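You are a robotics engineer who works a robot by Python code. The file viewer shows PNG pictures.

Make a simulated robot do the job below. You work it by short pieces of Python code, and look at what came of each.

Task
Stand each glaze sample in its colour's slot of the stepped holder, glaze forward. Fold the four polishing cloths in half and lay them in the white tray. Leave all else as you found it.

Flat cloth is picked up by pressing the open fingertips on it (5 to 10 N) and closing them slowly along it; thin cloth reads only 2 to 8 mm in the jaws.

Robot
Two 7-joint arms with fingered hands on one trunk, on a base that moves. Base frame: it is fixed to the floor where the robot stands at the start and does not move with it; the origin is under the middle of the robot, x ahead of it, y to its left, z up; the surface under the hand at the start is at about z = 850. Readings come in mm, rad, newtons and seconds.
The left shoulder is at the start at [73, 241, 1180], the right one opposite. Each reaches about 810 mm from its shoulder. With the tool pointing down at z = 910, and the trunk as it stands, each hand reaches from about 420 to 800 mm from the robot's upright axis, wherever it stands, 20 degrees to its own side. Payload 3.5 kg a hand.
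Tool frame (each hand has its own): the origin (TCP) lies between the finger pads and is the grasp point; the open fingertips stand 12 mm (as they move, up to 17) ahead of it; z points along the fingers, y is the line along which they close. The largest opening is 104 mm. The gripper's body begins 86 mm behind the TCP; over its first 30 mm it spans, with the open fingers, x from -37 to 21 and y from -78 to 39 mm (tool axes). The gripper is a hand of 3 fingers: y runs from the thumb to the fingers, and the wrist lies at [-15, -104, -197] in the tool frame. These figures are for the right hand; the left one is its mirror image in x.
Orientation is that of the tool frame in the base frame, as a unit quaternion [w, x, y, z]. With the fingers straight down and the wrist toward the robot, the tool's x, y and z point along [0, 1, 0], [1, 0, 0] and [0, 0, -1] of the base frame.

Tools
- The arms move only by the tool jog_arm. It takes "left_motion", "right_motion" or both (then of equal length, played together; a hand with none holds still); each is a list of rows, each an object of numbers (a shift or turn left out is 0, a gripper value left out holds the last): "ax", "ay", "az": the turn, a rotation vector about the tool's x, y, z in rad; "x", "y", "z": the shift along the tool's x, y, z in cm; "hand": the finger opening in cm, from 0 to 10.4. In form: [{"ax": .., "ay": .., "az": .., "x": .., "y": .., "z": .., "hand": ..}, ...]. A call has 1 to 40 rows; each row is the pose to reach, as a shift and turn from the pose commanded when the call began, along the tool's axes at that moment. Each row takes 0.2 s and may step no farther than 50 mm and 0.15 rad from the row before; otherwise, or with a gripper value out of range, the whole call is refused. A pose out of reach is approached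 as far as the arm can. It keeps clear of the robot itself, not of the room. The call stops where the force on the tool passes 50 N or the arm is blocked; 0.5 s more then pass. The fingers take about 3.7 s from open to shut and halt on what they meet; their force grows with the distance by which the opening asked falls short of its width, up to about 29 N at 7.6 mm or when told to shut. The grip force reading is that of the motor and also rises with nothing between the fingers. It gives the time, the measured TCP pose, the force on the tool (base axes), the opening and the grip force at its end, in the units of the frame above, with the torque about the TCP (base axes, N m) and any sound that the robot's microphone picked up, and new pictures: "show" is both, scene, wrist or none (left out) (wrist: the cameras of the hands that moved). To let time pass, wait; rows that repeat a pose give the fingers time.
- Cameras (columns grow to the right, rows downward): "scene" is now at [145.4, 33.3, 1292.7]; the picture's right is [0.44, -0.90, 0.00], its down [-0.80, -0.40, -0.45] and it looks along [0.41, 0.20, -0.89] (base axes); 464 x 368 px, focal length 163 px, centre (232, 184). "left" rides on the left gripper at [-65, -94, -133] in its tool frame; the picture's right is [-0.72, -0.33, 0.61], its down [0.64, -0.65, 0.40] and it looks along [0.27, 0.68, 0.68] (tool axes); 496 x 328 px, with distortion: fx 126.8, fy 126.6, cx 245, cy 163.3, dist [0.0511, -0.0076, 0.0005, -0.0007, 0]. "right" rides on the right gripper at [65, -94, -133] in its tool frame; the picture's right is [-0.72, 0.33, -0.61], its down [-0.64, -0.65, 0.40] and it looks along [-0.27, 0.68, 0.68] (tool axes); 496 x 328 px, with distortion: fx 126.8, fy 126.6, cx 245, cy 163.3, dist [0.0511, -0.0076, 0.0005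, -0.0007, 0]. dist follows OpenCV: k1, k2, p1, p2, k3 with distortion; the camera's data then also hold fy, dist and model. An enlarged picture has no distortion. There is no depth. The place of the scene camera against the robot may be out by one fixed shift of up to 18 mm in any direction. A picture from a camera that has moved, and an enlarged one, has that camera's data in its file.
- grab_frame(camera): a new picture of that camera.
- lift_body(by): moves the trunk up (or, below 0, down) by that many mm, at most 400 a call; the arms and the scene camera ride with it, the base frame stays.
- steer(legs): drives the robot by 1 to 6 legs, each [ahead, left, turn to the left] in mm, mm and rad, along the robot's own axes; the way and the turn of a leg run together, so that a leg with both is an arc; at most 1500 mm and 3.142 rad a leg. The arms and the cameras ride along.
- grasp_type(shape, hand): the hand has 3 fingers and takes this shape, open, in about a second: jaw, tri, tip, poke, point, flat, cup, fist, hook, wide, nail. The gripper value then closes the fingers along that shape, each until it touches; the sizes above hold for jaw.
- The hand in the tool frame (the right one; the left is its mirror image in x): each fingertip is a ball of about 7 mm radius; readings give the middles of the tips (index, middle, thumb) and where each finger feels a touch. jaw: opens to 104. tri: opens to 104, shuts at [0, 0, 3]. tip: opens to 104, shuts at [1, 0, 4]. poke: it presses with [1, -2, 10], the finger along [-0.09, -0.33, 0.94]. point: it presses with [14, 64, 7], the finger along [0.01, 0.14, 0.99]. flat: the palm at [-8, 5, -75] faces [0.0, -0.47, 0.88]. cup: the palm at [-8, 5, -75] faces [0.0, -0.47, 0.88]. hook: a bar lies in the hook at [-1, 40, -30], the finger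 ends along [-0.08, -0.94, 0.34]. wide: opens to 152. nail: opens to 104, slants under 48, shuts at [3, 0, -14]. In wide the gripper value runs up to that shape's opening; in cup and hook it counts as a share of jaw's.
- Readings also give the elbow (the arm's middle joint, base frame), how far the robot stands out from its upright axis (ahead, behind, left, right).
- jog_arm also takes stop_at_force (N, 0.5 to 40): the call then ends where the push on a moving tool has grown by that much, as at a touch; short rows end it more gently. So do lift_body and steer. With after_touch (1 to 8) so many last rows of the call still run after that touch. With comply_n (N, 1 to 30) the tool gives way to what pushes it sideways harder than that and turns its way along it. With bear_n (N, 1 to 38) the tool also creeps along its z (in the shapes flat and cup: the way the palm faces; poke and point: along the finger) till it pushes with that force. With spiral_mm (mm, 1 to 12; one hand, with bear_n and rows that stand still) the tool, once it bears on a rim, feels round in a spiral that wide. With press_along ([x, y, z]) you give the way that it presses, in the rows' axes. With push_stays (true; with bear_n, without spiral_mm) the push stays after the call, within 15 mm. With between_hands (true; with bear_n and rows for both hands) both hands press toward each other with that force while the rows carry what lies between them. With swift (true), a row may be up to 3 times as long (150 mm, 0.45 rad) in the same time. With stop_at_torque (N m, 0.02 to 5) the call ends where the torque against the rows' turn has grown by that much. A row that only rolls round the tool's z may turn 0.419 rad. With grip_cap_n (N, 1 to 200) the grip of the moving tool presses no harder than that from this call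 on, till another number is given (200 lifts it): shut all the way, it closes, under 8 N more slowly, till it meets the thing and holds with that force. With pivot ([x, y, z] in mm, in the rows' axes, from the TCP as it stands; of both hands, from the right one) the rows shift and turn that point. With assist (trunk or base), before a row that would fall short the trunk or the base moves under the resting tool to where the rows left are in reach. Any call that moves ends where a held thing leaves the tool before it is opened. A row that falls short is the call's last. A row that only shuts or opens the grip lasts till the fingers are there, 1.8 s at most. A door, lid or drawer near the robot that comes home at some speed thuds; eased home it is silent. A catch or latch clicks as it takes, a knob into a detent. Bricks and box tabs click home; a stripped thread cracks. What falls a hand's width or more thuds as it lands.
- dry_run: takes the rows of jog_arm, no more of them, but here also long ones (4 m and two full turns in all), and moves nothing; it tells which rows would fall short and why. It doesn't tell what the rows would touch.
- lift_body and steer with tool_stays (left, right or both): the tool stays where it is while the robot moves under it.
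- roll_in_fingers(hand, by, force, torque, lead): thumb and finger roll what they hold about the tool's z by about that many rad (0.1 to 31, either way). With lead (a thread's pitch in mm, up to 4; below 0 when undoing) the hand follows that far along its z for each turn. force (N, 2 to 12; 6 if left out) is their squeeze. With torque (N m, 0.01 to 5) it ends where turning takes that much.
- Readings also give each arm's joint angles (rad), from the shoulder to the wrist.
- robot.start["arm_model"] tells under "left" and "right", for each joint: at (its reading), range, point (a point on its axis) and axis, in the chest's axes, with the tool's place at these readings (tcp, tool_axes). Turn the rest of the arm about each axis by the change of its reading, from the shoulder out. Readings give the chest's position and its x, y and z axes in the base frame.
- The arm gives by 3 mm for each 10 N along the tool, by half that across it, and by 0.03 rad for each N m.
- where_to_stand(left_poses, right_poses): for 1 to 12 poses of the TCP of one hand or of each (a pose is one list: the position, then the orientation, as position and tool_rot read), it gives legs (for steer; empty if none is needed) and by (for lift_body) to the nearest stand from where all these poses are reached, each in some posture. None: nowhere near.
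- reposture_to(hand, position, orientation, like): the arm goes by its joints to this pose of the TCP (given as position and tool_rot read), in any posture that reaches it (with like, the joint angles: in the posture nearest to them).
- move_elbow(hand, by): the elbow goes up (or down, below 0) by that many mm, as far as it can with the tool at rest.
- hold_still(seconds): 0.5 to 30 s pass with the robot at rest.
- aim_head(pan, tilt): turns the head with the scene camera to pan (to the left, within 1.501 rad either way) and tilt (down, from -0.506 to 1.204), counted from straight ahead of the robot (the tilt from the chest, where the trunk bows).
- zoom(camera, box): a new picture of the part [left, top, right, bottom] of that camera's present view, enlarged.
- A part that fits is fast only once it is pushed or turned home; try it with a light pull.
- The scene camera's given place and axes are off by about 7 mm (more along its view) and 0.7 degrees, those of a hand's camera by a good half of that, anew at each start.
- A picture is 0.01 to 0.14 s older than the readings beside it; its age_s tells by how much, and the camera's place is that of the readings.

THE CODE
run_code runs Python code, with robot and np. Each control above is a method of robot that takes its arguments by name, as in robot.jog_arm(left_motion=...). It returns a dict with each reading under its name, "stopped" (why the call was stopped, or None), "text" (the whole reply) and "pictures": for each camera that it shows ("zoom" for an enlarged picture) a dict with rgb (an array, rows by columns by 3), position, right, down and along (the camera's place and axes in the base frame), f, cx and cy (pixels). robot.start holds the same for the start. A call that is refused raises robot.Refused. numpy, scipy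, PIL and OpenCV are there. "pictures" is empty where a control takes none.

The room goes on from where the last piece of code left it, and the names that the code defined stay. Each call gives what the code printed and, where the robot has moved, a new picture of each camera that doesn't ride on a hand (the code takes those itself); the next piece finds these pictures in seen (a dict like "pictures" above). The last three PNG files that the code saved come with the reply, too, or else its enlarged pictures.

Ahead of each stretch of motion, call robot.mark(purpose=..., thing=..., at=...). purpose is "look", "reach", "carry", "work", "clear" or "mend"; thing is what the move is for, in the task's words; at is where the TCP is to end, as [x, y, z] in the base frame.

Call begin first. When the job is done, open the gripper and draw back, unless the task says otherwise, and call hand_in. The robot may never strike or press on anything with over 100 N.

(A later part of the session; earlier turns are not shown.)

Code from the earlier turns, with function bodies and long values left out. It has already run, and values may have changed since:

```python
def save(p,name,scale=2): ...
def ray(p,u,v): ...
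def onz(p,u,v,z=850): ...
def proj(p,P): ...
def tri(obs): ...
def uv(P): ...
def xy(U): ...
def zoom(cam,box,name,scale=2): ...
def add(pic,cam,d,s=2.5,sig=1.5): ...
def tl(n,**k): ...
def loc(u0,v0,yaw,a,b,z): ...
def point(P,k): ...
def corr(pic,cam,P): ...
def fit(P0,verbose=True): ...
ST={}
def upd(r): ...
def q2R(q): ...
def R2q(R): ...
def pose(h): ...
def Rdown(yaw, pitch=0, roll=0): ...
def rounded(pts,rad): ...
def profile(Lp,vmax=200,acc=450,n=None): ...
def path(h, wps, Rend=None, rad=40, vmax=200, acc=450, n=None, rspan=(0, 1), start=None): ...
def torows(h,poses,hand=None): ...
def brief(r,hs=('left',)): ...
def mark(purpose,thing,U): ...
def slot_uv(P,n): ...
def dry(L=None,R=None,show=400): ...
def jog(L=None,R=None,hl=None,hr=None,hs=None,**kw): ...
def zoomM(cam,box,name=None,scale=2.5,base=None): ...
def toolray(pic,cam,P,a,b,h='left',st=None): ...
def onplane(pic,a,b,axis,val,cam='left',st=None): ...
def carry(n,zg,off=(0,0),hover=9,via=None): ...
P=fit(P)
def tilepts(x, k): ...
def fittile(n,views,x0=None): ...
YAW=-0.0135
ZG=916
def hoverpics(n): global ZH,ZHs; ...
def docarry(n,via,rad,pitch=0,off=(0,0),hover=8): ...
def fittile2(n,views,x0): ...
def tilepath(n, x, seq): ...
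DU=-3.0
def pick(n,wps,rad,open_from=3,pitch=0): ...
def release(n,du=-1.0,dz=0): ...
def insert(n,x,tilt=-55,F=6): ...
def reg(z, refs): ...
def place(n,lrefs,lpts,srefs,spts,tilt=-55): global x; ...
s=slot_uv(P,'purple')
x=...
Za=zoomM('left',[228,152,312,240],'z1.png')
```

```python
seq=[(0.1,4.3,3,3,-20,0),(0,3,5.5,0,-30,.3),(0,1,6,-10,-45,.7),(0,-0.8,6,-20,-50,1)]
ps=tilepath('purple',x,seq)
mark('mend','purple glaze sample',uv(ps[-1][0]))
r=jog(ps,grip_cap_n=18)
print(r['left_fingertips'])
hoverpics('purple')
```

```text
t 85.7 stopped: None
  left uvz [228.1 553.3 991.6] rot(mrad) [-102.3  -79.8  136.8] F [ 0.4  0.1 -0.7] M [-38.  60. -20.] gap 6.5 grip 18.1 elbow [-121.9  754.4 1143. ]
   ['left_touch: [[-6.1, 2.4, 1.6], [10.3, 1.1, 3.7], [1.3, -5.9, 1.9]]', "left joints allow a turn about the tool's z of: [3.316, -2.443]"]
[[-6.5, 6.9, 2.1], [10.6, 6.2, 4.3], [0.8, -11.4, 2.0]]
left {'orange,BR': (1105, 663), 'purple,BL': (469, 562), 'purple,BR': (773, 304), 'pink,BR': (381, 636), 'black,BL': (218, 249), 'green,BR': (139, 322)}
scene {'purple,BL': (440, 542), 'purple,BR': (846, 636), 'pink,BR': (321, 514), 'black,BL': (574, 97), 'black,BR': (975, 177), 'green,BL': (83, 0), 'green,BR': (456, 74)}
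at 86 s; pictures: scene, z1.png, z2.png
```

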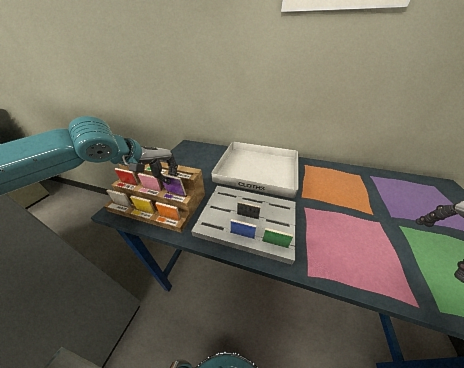

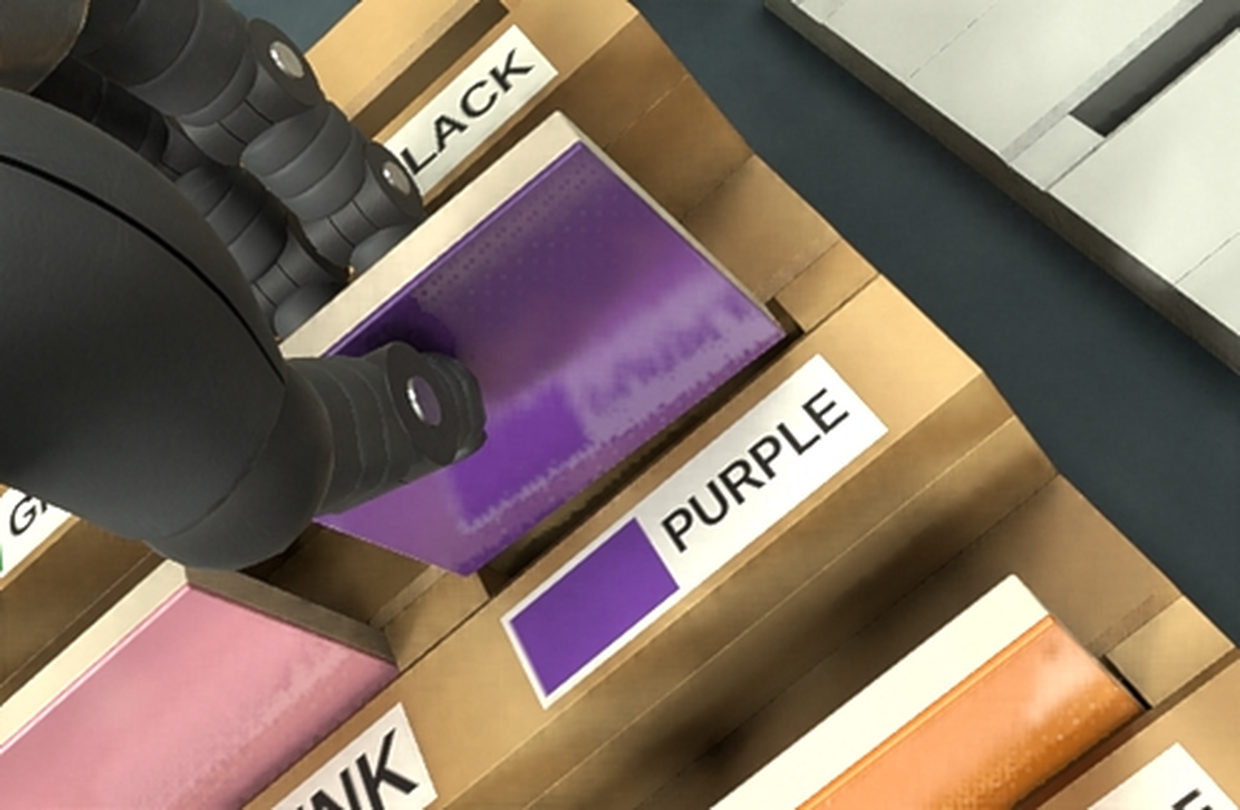

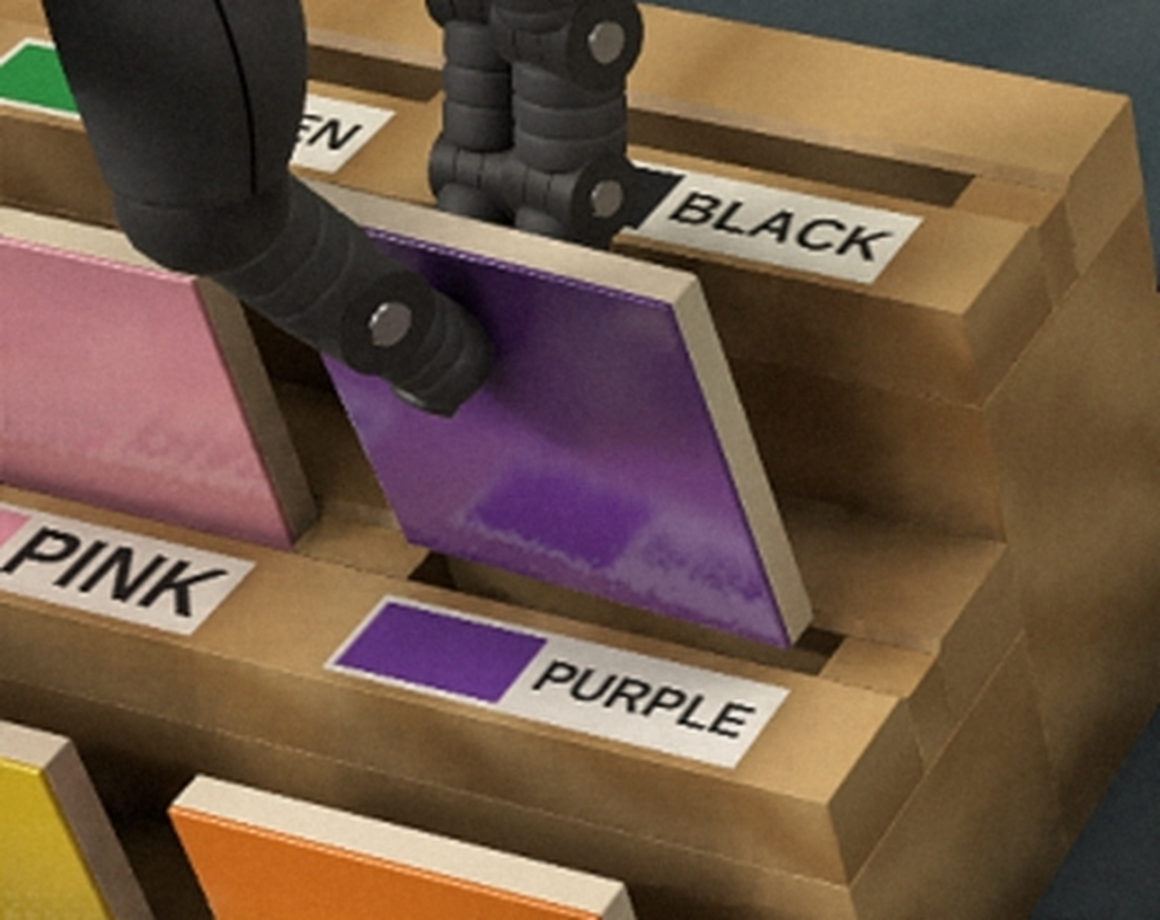

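```python
x=fittile('purple',[(reg(ZH,{'purple,BR':(774,299),'pink,BR':(381,631)}),{'TKR':(559,111),'TFR':(582,141),'BFR':(785,336),'BFL':(464,577),'TKR-TKL':(278,347),'TFR-TFL':(320,355),'TFL-BFL':(313,521)}),
 (reg(ZHs,{'purple,BR':(845,635),'black,BR':(974,177)}),{'TKR':(692,274),'TFR':(672,305),'BFR':(789,648),'BKR':(812,616),'BFL':(409,543),'TKR-TKL':(310,180),'TFR-TFL':(364,229),'TFL-BFL':(321,355)})])
```

```text
shift px [ 0.7 -4.9]
shift px [-0.8 -0.4]
tile bottom - slot [-0.7, 1.11, 4.79] rot about u,v,z mrad [-20.3 -63.8 -64.4] sd [0.27, 0.21, 0.3, 2.4, 3.13, 3.17] res [-0.6 -0.4 -0.3  0.8  0.4 -1.2  0.6  0.4  0.1 -2.2 -0.1  2.1 -0.  -1.5 -0.2 -0.1  0.   0.2  0.7 -1.3 -1.   0.7  0.4 -0.8]
tile bottom - TCP [  4.4  -0.9 -63.2]
at 86 s; pictures: none, as the robot has not moved
```

```python
seq=[(-0.3,0,4.2,-32,-60,.55),(0,-1,3.4,-45,-55,1)]
ps=tilepath('purple',x,seq)
mark('carry','purple glaze sample',uv(ps[-1][0]))
r=jog(ps)
print(r['left_fingertips'])
hoverpics('purple')
```

```text
t 86.4 stopped: None
  left uvz [228.6 552.2 990.1] rot(mrad) [-93.1 -97.3  70.1] F [ 0.5  0.2 -0.9] M [-32.  38. -30.] gap 6.1 grip 18.1 elbow [-119.2  752.7 1140. ]
   ['left_touch: [[-5.8, 2.5, 1.5], [10.5, -0.1, 3.7], [1.5, -7.2, 2.0]]', "left joints allow a turn about the tool's z of: [3.316, -2.269]"]
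[[-6.5, 6.9, 2.1], [11.5, 4.5, 4.1], [1.3, -11.9, 2.5]]
left {'orange,BR': (1077, 694), 'purple,BL': (449, 551), 'purple,BR': (769, 316), 'pink,BR': (358, 618), 'black,BL': (215, 226), 'green,BR': (134, 294)}
scene {'purple,BL': (440, 542), 'purple,BR': (846, 636), 'pink,BR': (321, 514), 'black,BL': (574, 97), 'black,BR': (975, 176), 'green,BL': (84, 0), 'green,BR': (456, 74)}
at 86 s; pictures: scene, z1.png, z2.png
```

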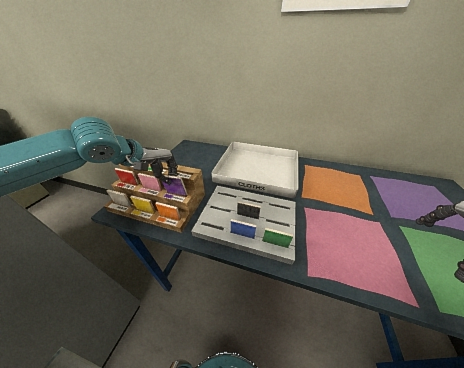

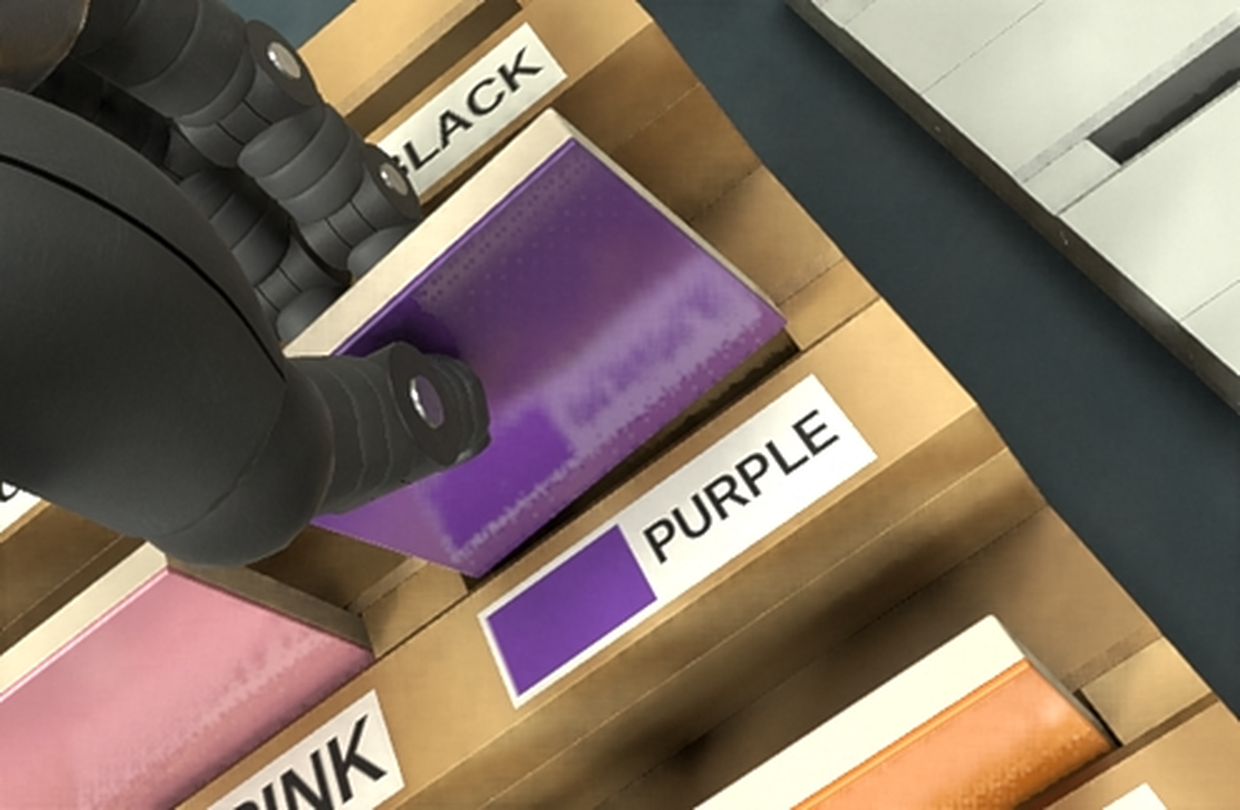

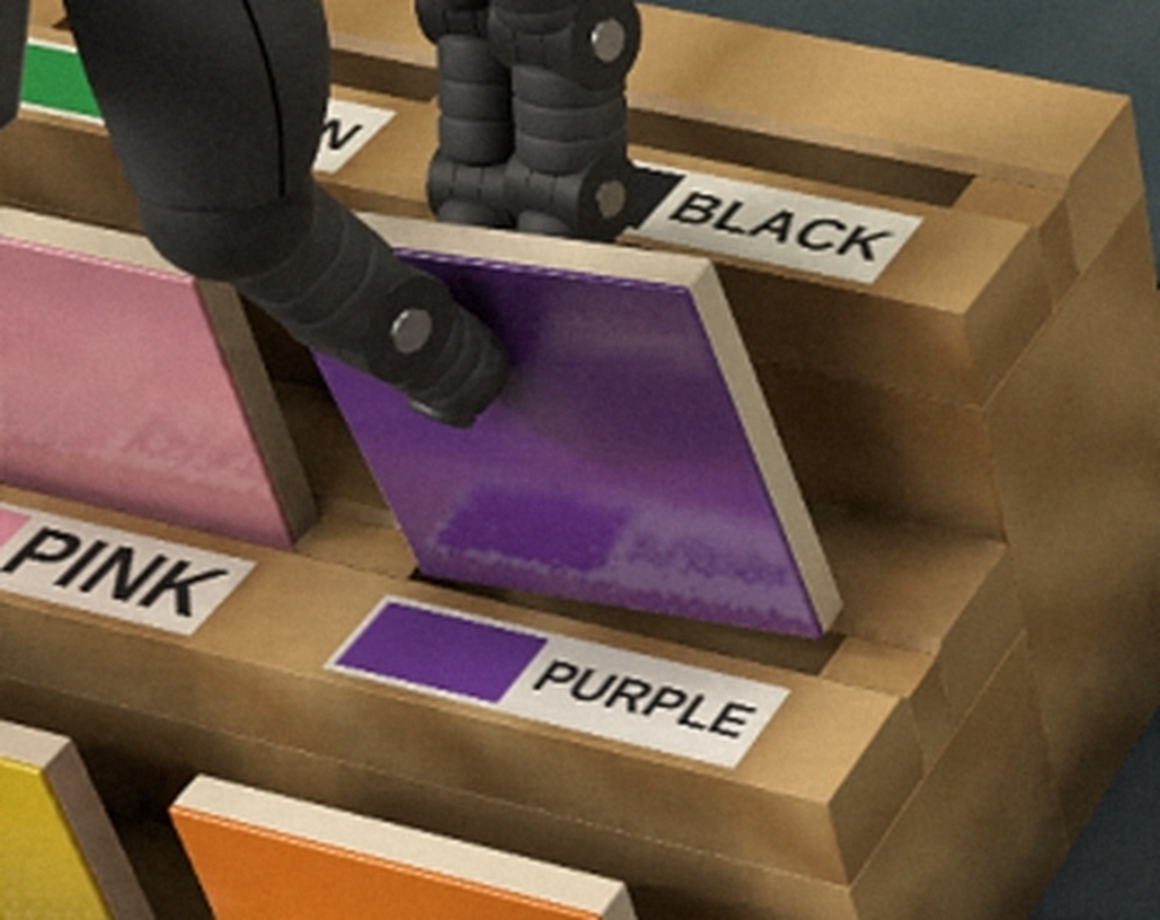

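```python
x=fittile('purple',[(reg(ZH,{'purple,FR':(803,349),'pink,BR':(358,613)}),{'TKR':(551,108),'TFR':(575,138),'BFR':(787,322),'BFL':(475,580),'TKR-TKL':(283,349),'TFR-TFL':(332,353),'TFL-BFL':(313,522)}),
 (reg(ZHs,{'purple,BR':(845,635),'black,BR':(974,177)}),{'TKR':(709,260),'TFR':(689,290),'BFR':(821,638),'BKR':(843,606),'BFL':(422,574),'TKR-TKL':(358,213),'TFR-TFL':(394,251),'TFL-BFL':(311,350)})])
for k in ('BFR','BFL','BKR','BKL'): print(k,uv(tilepts(x,k))-s)
```

```text
shift px [ 2.1 -5.3]
shift px [-1.1 -0.2]
tile bottom - slot [-0.44, -2.24, 2.81] rot about u,v,z mrad [-63.5 -57.6  27.6] sd [0.27, 0.22, 0.32, 2.44, 3.18, 3.39] res [-0.6 -0.7 -0.4 -0.1 -0.2 -0.5  0.7 -1.6 -0.4 -1.1  0.1  1.  -0.1 -0.6  0.4 -0.1  0.2 -1.2  0.6 -0.8 -0.2  0.2  0.1 -0. ]
tile bottom - TCP [  4.2  -3.1 -63.7]
BFR [ -3.5 -39.5   5. ]
BFL [-4.4 34.9  0.2]
BKR [  3.6 -39.4   5.4]
BKL [ 2.6 35.   0.6]
at 86 s; pictures: none, as the robot has not moved
```

```python
T=-55
seq=[(0,-1.8,1,-62,T,.5),(0,-1.2,-1.0,-60,T,.7),(0,-0.3,-2.2,-58,T,.7),(0,0.6,-3.0,-52,T,.7),(0,0.8,-4.2,-40,T,.7),(0,0.7,-6,-25,T,.7),(0.1,.5,-9.5,-8,T,.7),(.3,.3,-13.5,0,T,.7),(.4,.3,-16.3,0,T,.7),(.5,.3,-17.5,0,T,.7)]
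ps=tilepath('purple',x,seq)
mark('carry','purple glaze sample',uv(ps[-1][0]))
r=jog(ps,stop_at_force=6)
print('short',uv(pose('left')[0])-uv(ps[-1][0]))
hoverpics('purple')
```

```text
t 88.9 stopped: None
  left uvz [230.4 551.  970. ] rot(mrad) [-92.8 -36.   88.8] F [-0.4 -0.5 -0.1] M [65. 16. 50.] gap 6.1 grip 17.6 elbow [-112.8  749.2 1132. ]
   ['left_touch: [[-6.0, 2.0, 3.6], [11.1, 0.9, 4.0], [1.3, -7.5, 2.0]]', "left joints allow a turn about the tool's z of: [3.491, -2.269]"]
short [0.7 0.2 0.1]
left {'orange,BR': (1085, 652), 'purple,BL': (409, 530), 'purple,BR': (732, 261), 'pink,BR': (318, 605), 'black,BL': (150, 200), 'green,BR': (71, 276)}
scene {'purple,BL': (440, 542), 'purple,BR': (846, 636), 'pink,BR': (321, 514), 'black,BL': (574, 97), 'black,BR': (975, 177), 'green,BL': (84, 0), 'green,BR': (456, 74)}
at 89 s; pictures: scene, z1.png, z2.png
```

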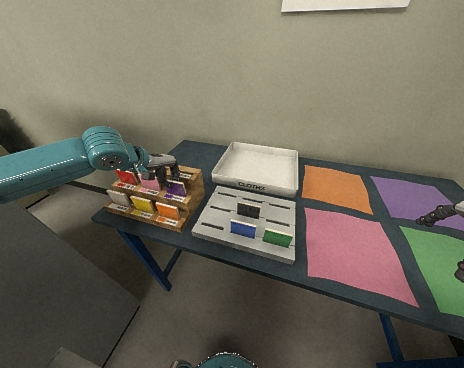

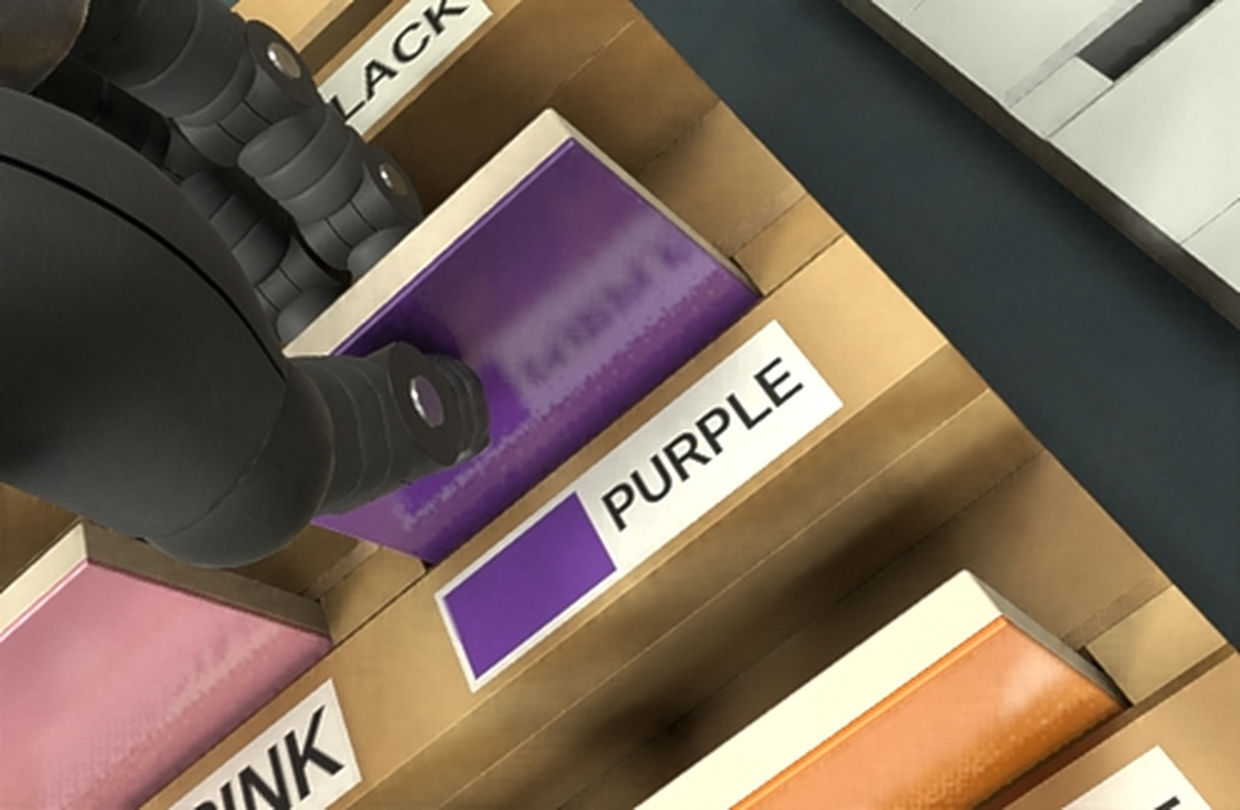

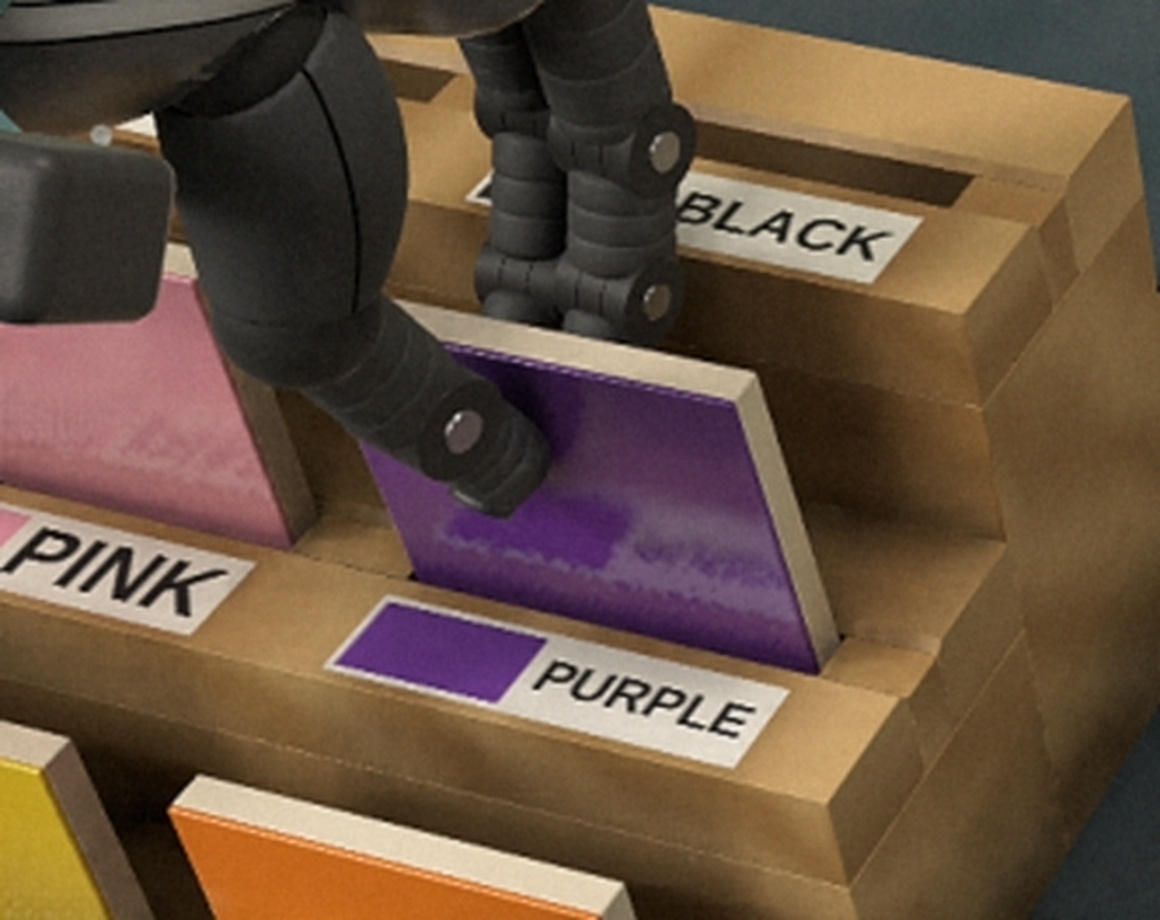

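```python
def pick(n,wps,rad,open_from=3,pitch=0):
    t=[P['tu_'+n]+DU,P['tv_'+n],ZG]
    Lp=path('left',wps+[[t[0],t[1],975],t],Rdown(YAW,pitch),rad=rad,vmax=210,acc=320,rspan=(0.12,0.7))
    m=len(Lp);hl=[13]*open_from+[26]*(m-open_from-2)+[24,22]
    Lp+=[Lp[-1]]*2;hl+=[0,0]
    d=robot.dry_run(left_motion=torows('left',Lp))
    if 'every row is in reach' not in d['text']: print(d['text']);raise RuntimeError('reach')
    mark('reach',n+' glaze sample',t)
    return jog(Lp,hl=hl,grip_cap_n=21)
ZG=915
release('purple',du=-1.5,dz=0)
p=uv(pose('left')[0])
r=pick('blue',[[p[0]-3,p[1],1022]],rad=[22,30])
print(r['left_fingertips'])
if 0.3<r['left_finger_gap']<9 and r['stopped'] is None:
    r=docarry('blue',(1015,[[293,430,1070]],1068),[25,70,22],pitch=-0.03,off=(-3,-0.5),hover=8)
```

```text
t 90.0 stopped: None
  left uvz [228.5 550.5 969.9] rot(mrad) [-90.  -35.6  88.8] F [-2.1 -0.3  0.3] M [70. 36. 80.] gap 12.9 grip 0.0 elbow [-114.8  749.7 1132. ]
   ['left_mean force: [0.07, -0.68, 0.19]', 'left_touch: [-, [12.9, 32.9, -4.3], -]', 'right_mean force: [-0.04, 0.13, 0.31]', "left joints allow a turn about the tool's z of: [3.491, -2.269]"]
t 94.3 stopped: None
  left uvz [172.  302.1 915. ] rot(mrad) [ 3.1 -2.5 16.6] F [0.8 0.4 0.5] M [-51.  93. -10.] gap 3.8 grip 21.0 elbow [  42.7  593.1 1060. ]
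   ['left_mean force: [0.32, 0.29, 0.45]', 'left_touch: [[-7.3, 3.2, 4.0], [9.9, 4.5, 4.4], [-0.6, -3.9, 3.2]]', 'right_mean force: [-0.05, 0.37, -0.33]', "left joints allow a turn about the tool's z of: [4.189, -1.571]"]
[[-7.4, 7.2, 3.2], [10.3, 9.5, 4.8], [-1.1, -7.6, 2.4]]
t 98.4 stopped: None
  left uvz [ 293.4  751.1 1043.7] rot(mrad) [-30.3   3.7   5.1] F [ 0.4 -0.2 -0.6] M [ 8. 80. 20.] gap 3.0 grip 20.5 elbow [ -85.5  743.1 1163. ]
   ['left_touch: [[-7.7, 3.5, 2.5], [10.4, 4.0, 3.4], [-0.6, -3.4, 3.8]]', "left joints allow a turn about the tool's z of: [0.873, -2.094]"]
left {'pink,BL': (1228, 577), 'red,BR': (1104, 648), 'green,BL': (904, 207), 'blue,BL': (484, 512), 'blue,BR': (796, 286)}
scene {'green,BL': (963, 671), 'blue,BL': (507, 581), 'blue,BR': (854, 649)}
at 98 s; pictures: scene, z1.png, z2.png
```

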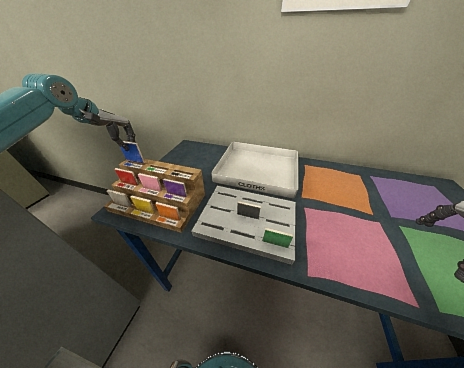

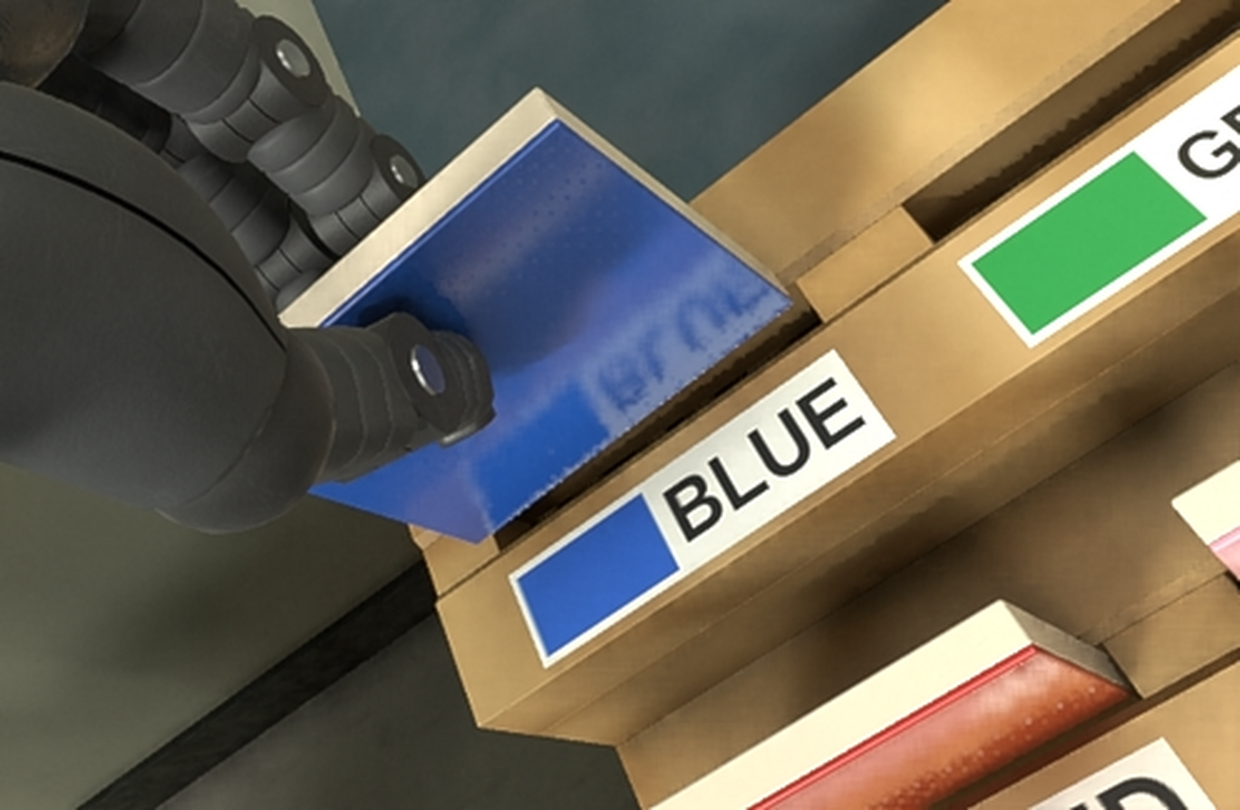

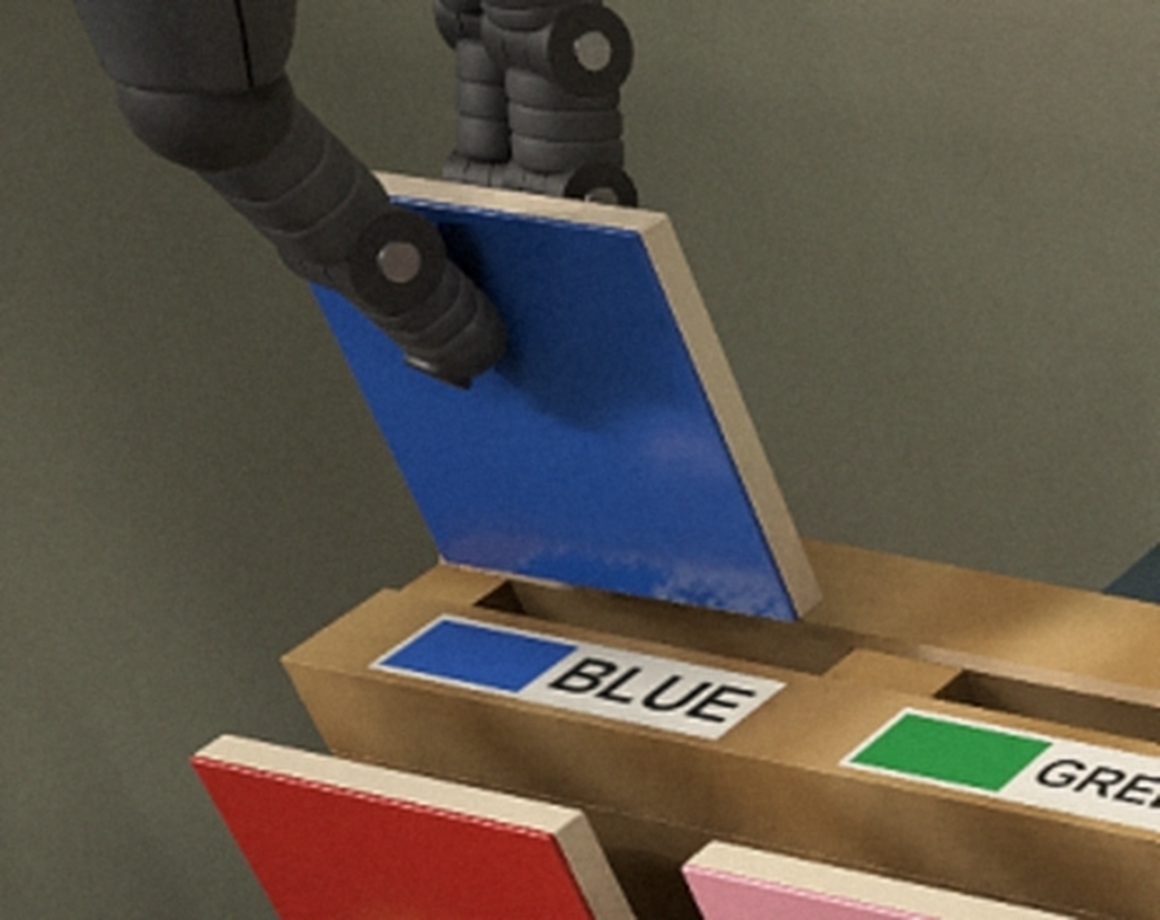

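```python
place('blue',{'green,BL':(903,205),'blue,BR':(796,283)},{'TKR':(538,87),'TFR':(561,120),'BFR':(791,303),'BFL':(479,544),'TKR-TKL':(279,317),'TFR-TFL':(320,326),'TFL-BFL':(310,490)},
 {'green,BL':(963,671),'blue,BL':(508,580),'blue,BR':(856,648)},{'TKR':(664,213),'TFR':(641,235),'BFR':(797,621),'BKR':(822,595),'BFL':(444,561),'TKR-TKL':(376,171),'TFR-TFL':(390,198),'TFL-BFL':(311,285)},tilt=-10);
```

```text
shift px [-0.1 -2.7]
shift px [ 1.  -0.5]
tile bottom - slot [-1.38, -0.31, 9.18] rot about u,v,z mrad [-1.6  4.5 30.7] sd [0.23, 0.22, 0.21, 2.49, 3.42, 3.4] res [-0.1  0.  -0.6  0.2  1.  -0.8 -1.5  0.3  0.  -1.4  1.   1.9  0.3 -1.6 -1.2  0.1 -0.4  0.8  2.1  0.3 -0.7 -0.1  0.9 -0.3]
tile bottom - TCP [  3.1  -0.6 -60.9]
t 101.1 stopped: None
  left uvz [ 294.3  751.  1016.7] rot(mrad) [-43.1   3.7  43.5] F [ 0.2  0.1 -0.4] M [-16.  65. -10.] gap 3.0 grip 20.9 elbow [ -91.3  744.4 1155. ]
   ['left_touch: [[-8.2, 4.2, 3.7], [10.4, 4.3, 4.0], [-0.9, -4.1, 2.2]]', "left joints allow a turn about the tool's z of: [0.873, -2.269]"]
short [-0.1 -0.7 -0.1]
left {'pink,BL': (1207, 537), 'red,BR': (1076, 621), 'green,BL': (841, 143), 'blue,BL': (404, 497), 'blue,BR': (728, 234)}
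scene {'green,BL': (963, 671), 'blue,BL': (506, 581), 'blue,BR': (853, 649)}
at 101 s; pictures: scene, z1.png, z2.png
```

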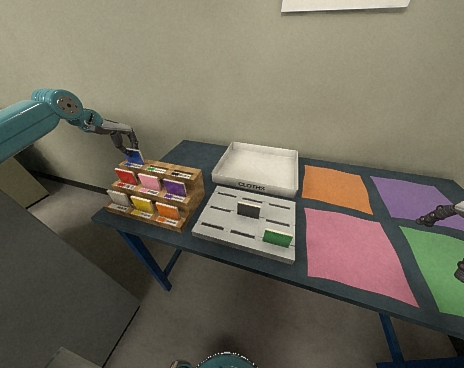

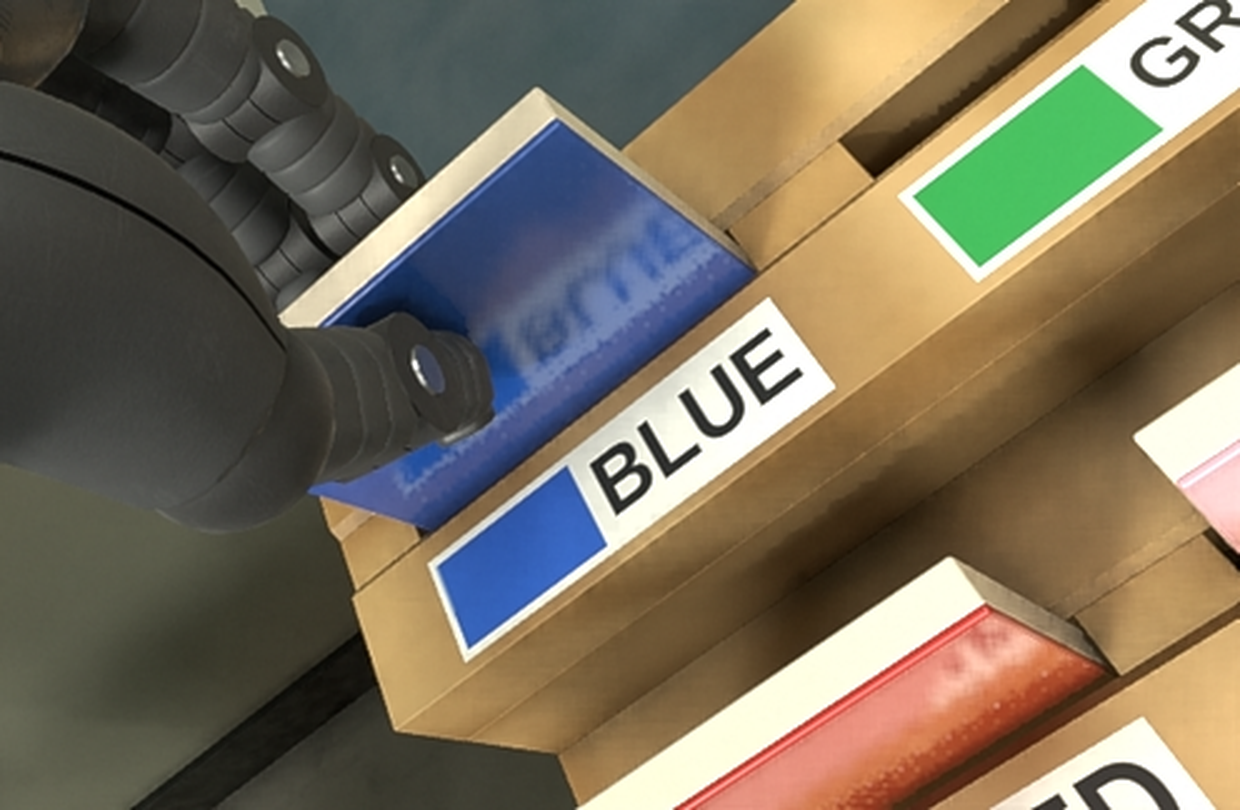

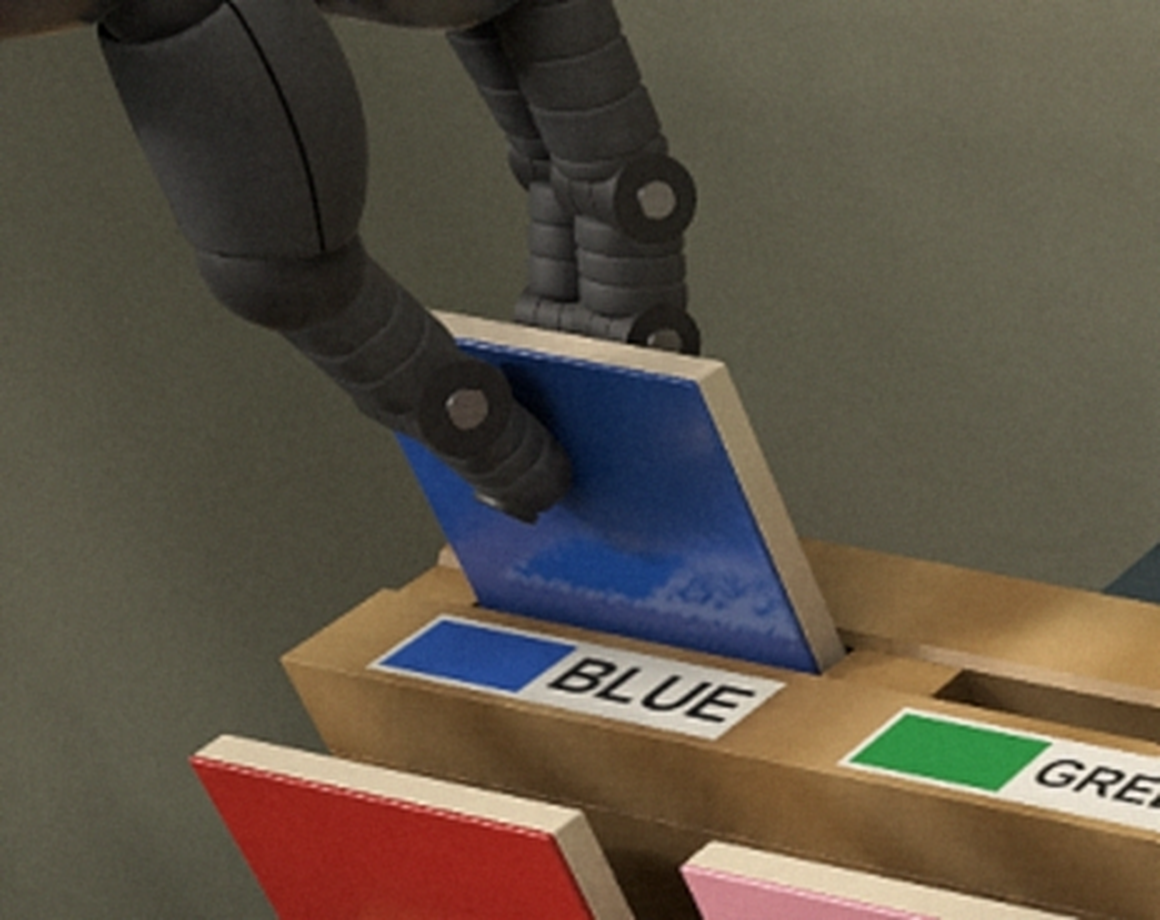

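```python
release('blue',du=0,dz=0)
p=uv(pose('left')[0])
r=pick('green',[[p[0],p[1],1072]],rad=[22,30])
print(r['left_fingertips'])
if 0.3<r['left_finger_gap']<9 and r['stopped'] is None:
    r=docarry('green',(1015,[[292,430,1070]],1068),[25,70,22],pitch=-0.03,off=(-2,-0.5),hover=8)
```

```text
t 102.6 stopped: None
  left uvz [ 294.3  751.1 1016.7] rot(mrad) [-44.4   2.2  43.5] F [0.5 0.1 0.4] M [-25. 118. -20.] gap 11.4 grip 0.0 elbow [ -91.3  744.4 1155. ]
   ['left_mean force: [0.53, 0.33, 0.05]', 'right_mean force: [0.35, 0.81, -0.01]', "left joints allow a turn about the tool's z of: [0.873, -2.269]"]
t 108.6 stopped: None
  left uvz [172.1 201.1 914.6] rot(mrad) [ 0.   0.  17.9] F [ 0.9 -0.4  0.3] M [ 31. 137. -50.] gap 1.1 grip 20.9 elbow [  85.6  497.4 1100. ]
   ['left_mean force: [0.77, -0.57, 0.11]', 'left_touch: [[-3.0, 3.1, 3.7], [12.4, 2.9, 3.8], [0.5, -4.8, 3.4]]', 'right_mean force: [-0.11, -0.05, 0.08]', "left joints allow a turn about the tool's z of: [4.014, -1.745]"]
[[-3.4, 6.5, 4.1], [11.9, 7.0, 4.1], [1.5, -9.7, 3.7]]
t 112.8 stopped: None
  left uvz [ 291.8  652.4 1043.1] rot(mrad) [-33.1   3.4   3.8] F [ 1.1 -0.7 -0.4] M [ 91. 174.  20.] gap 0.8 grip 21.0 elbow [ -81.6  742.2 1176. ]
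   ['left_touch: [[-7.2, 2.8, 4.3], [10.8, 3.3, 3.9], [-1.9, -5.4, 2.8]]', "left joints allow a turn about the tool's z of: [1.396, -2.443]"]
left {'purple,BL': (1232, 572), 'pink,BR': (1107, 643), 'black,BL': (907, 201), 'green,BL': (486, 506), 'green,BR': (799, 279), 'blue,BL': (153, 747), 'blue,BR': (401, 567)}
scene {'black,BL': (971, 661), 'green,BL': (480, 564), 'green,BR': (853, 638), 'blue,BL': (24, 474), 'blue,BR': (370, 543)}
at 113 s; pictures: scene, z1.png, z2.png
```

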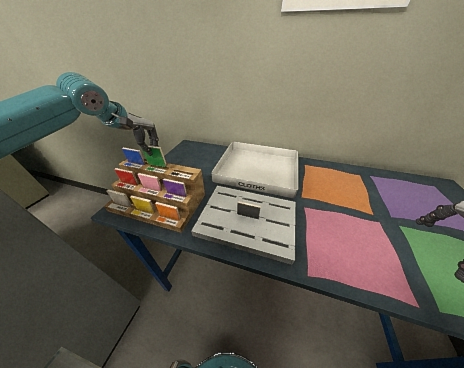

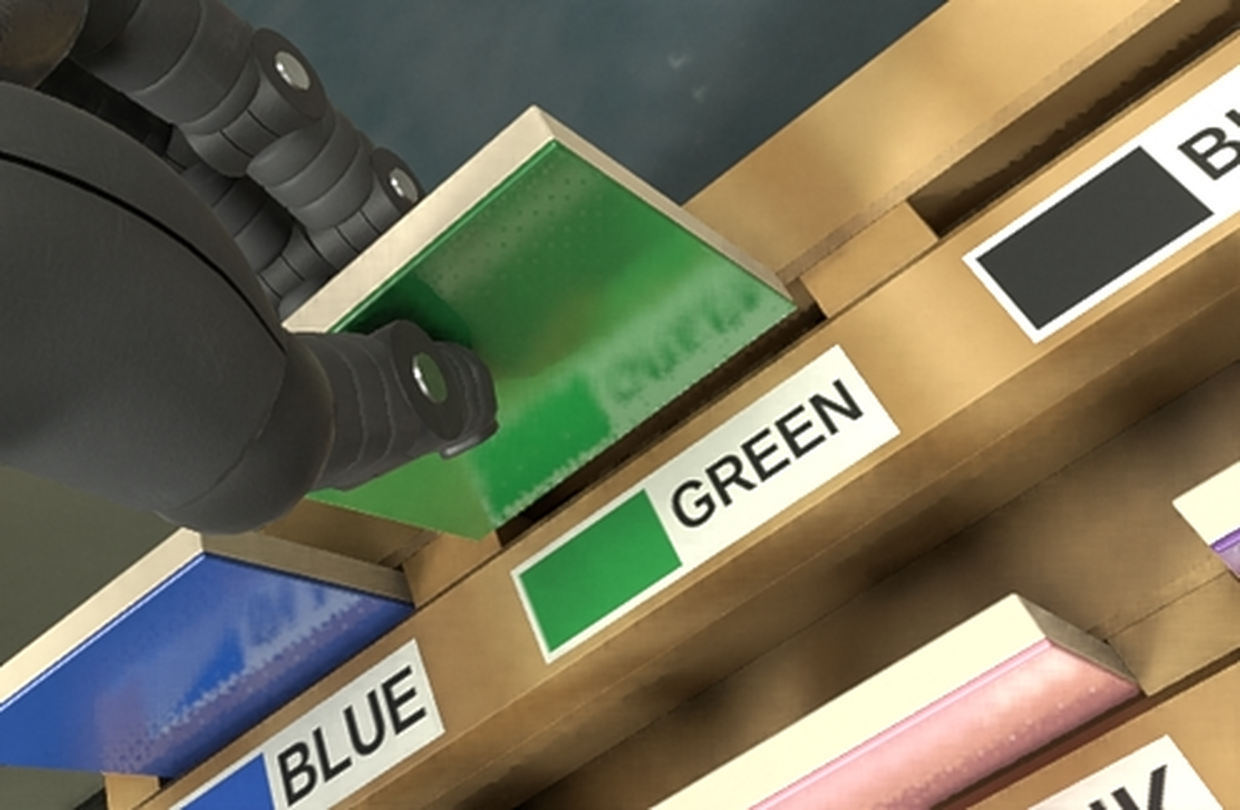

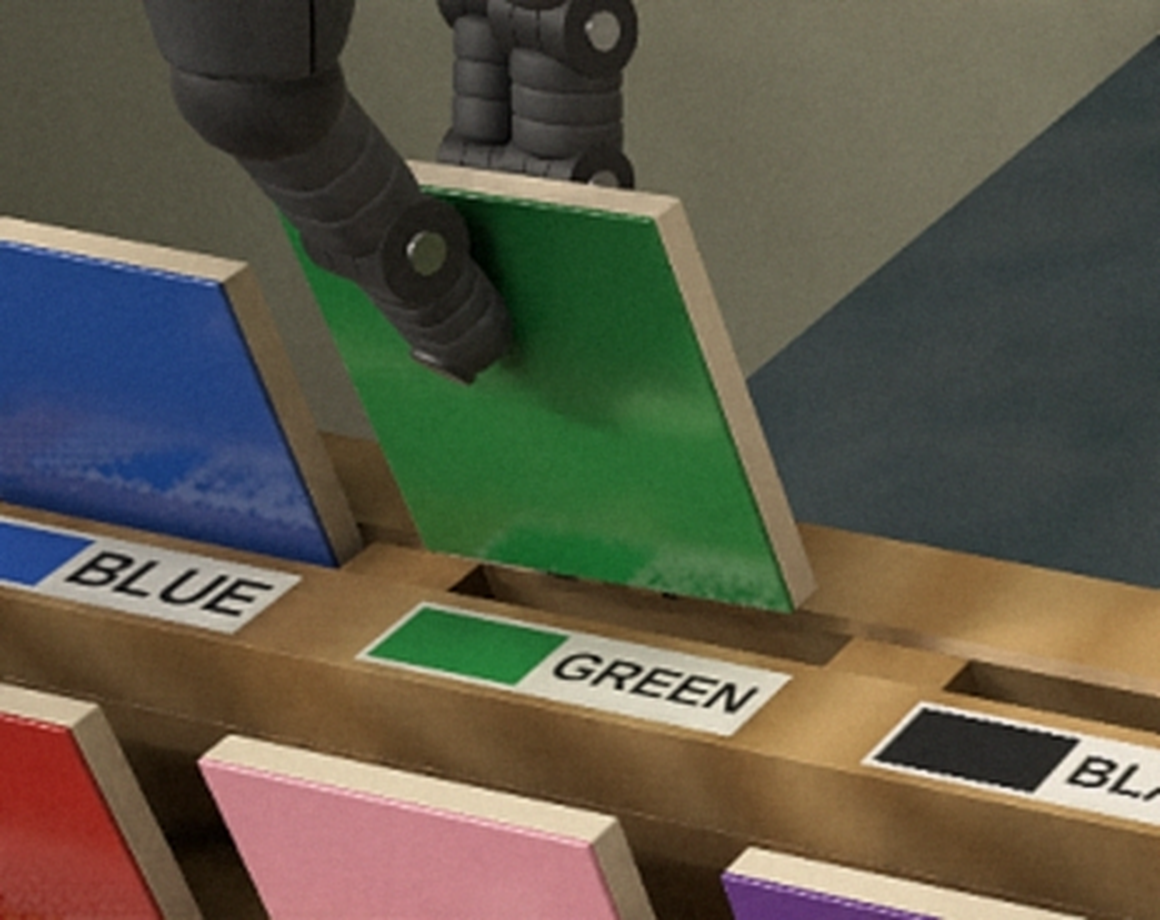

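```python
place('green',{'black,BL':(907,199),'green,BR':(799,276)},{'TKR':(534,105),'TFR':(556,139),'BFR':(797,307),'BFL':(480,540),'TKR-TKL':(283,323),'TFR-TFL':(327,332),'TFL-BFL':(308,496)},
 {'black,BL':(971,660),'green,BL':(481,563),'green,BR':(854,637)},{'TKR':(679,199),'TFR':(657,222),'BFR':(794,612),'BKR':(818,585),'BFL':(425,548),'TKR-TKL':(408,159),'TFR-TFL':(421,187),'TFL-BFL':(279,210)},tilt=-10);
```

```text
shift px [-0.1 -2.5]
shift px [ 0.8 -1.2]
tile bottom - slot [-2.04, 0.58, 8.78] rot about u,v,z mrad [-25.3 -18.    2.5] sd [0.25, 0.22, 0.24, 2.44, 3.31, 3.45] res [ 0.3 -0.7  0.1  0.3 -0.5 -1.  -1.3  0.3  0.1 -1.2  0.1  1.3 -0.5 -1.4 -1.2 -0.2 -0.  -0.3  1.9  0.7  0.4 -0.3  0.3 -0. ]
tile bottom - TCP [  2.7  -1.1 -60.7]
t 115.5 stopped: None
  left uvz [ 294.7  649.8 1016.6] rot(mrad) [-22.5  23.1   9.4] F [-0.1 -0.1 -0.9] M [0. 0. 0.] gap 0.8 grip 21.2 elbow [ -78.9  740.5 1168. ]
   ['left_touch: [[-6.1, 2.4, 4.2], [11.4, 3.1, 4.1], [-0.9, -4.6, 3.6]]', "left joints allow a turn about the tool's z of: [1.396, -2.443]"]
short [-0.1 -0.8 -0. ]
left {'purple,BL': (1211, 553), 'pink,BR': (1075, 633), 'black,BL': (849, 152), 'green,BL': (405, 495), 'green,BR': (733, 241), 'blue,BL': (65, 758), 'blue,BR': (318, 562)}
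scene {'black,BL': (970, 661), 'green,BL': (480, 564), 'green,BR': (852, 638), 'blue,BL': (23, 474), 'blue,BR': (370, 542)}
at 116 s; pictures: scene, z1.png, z2.png
```

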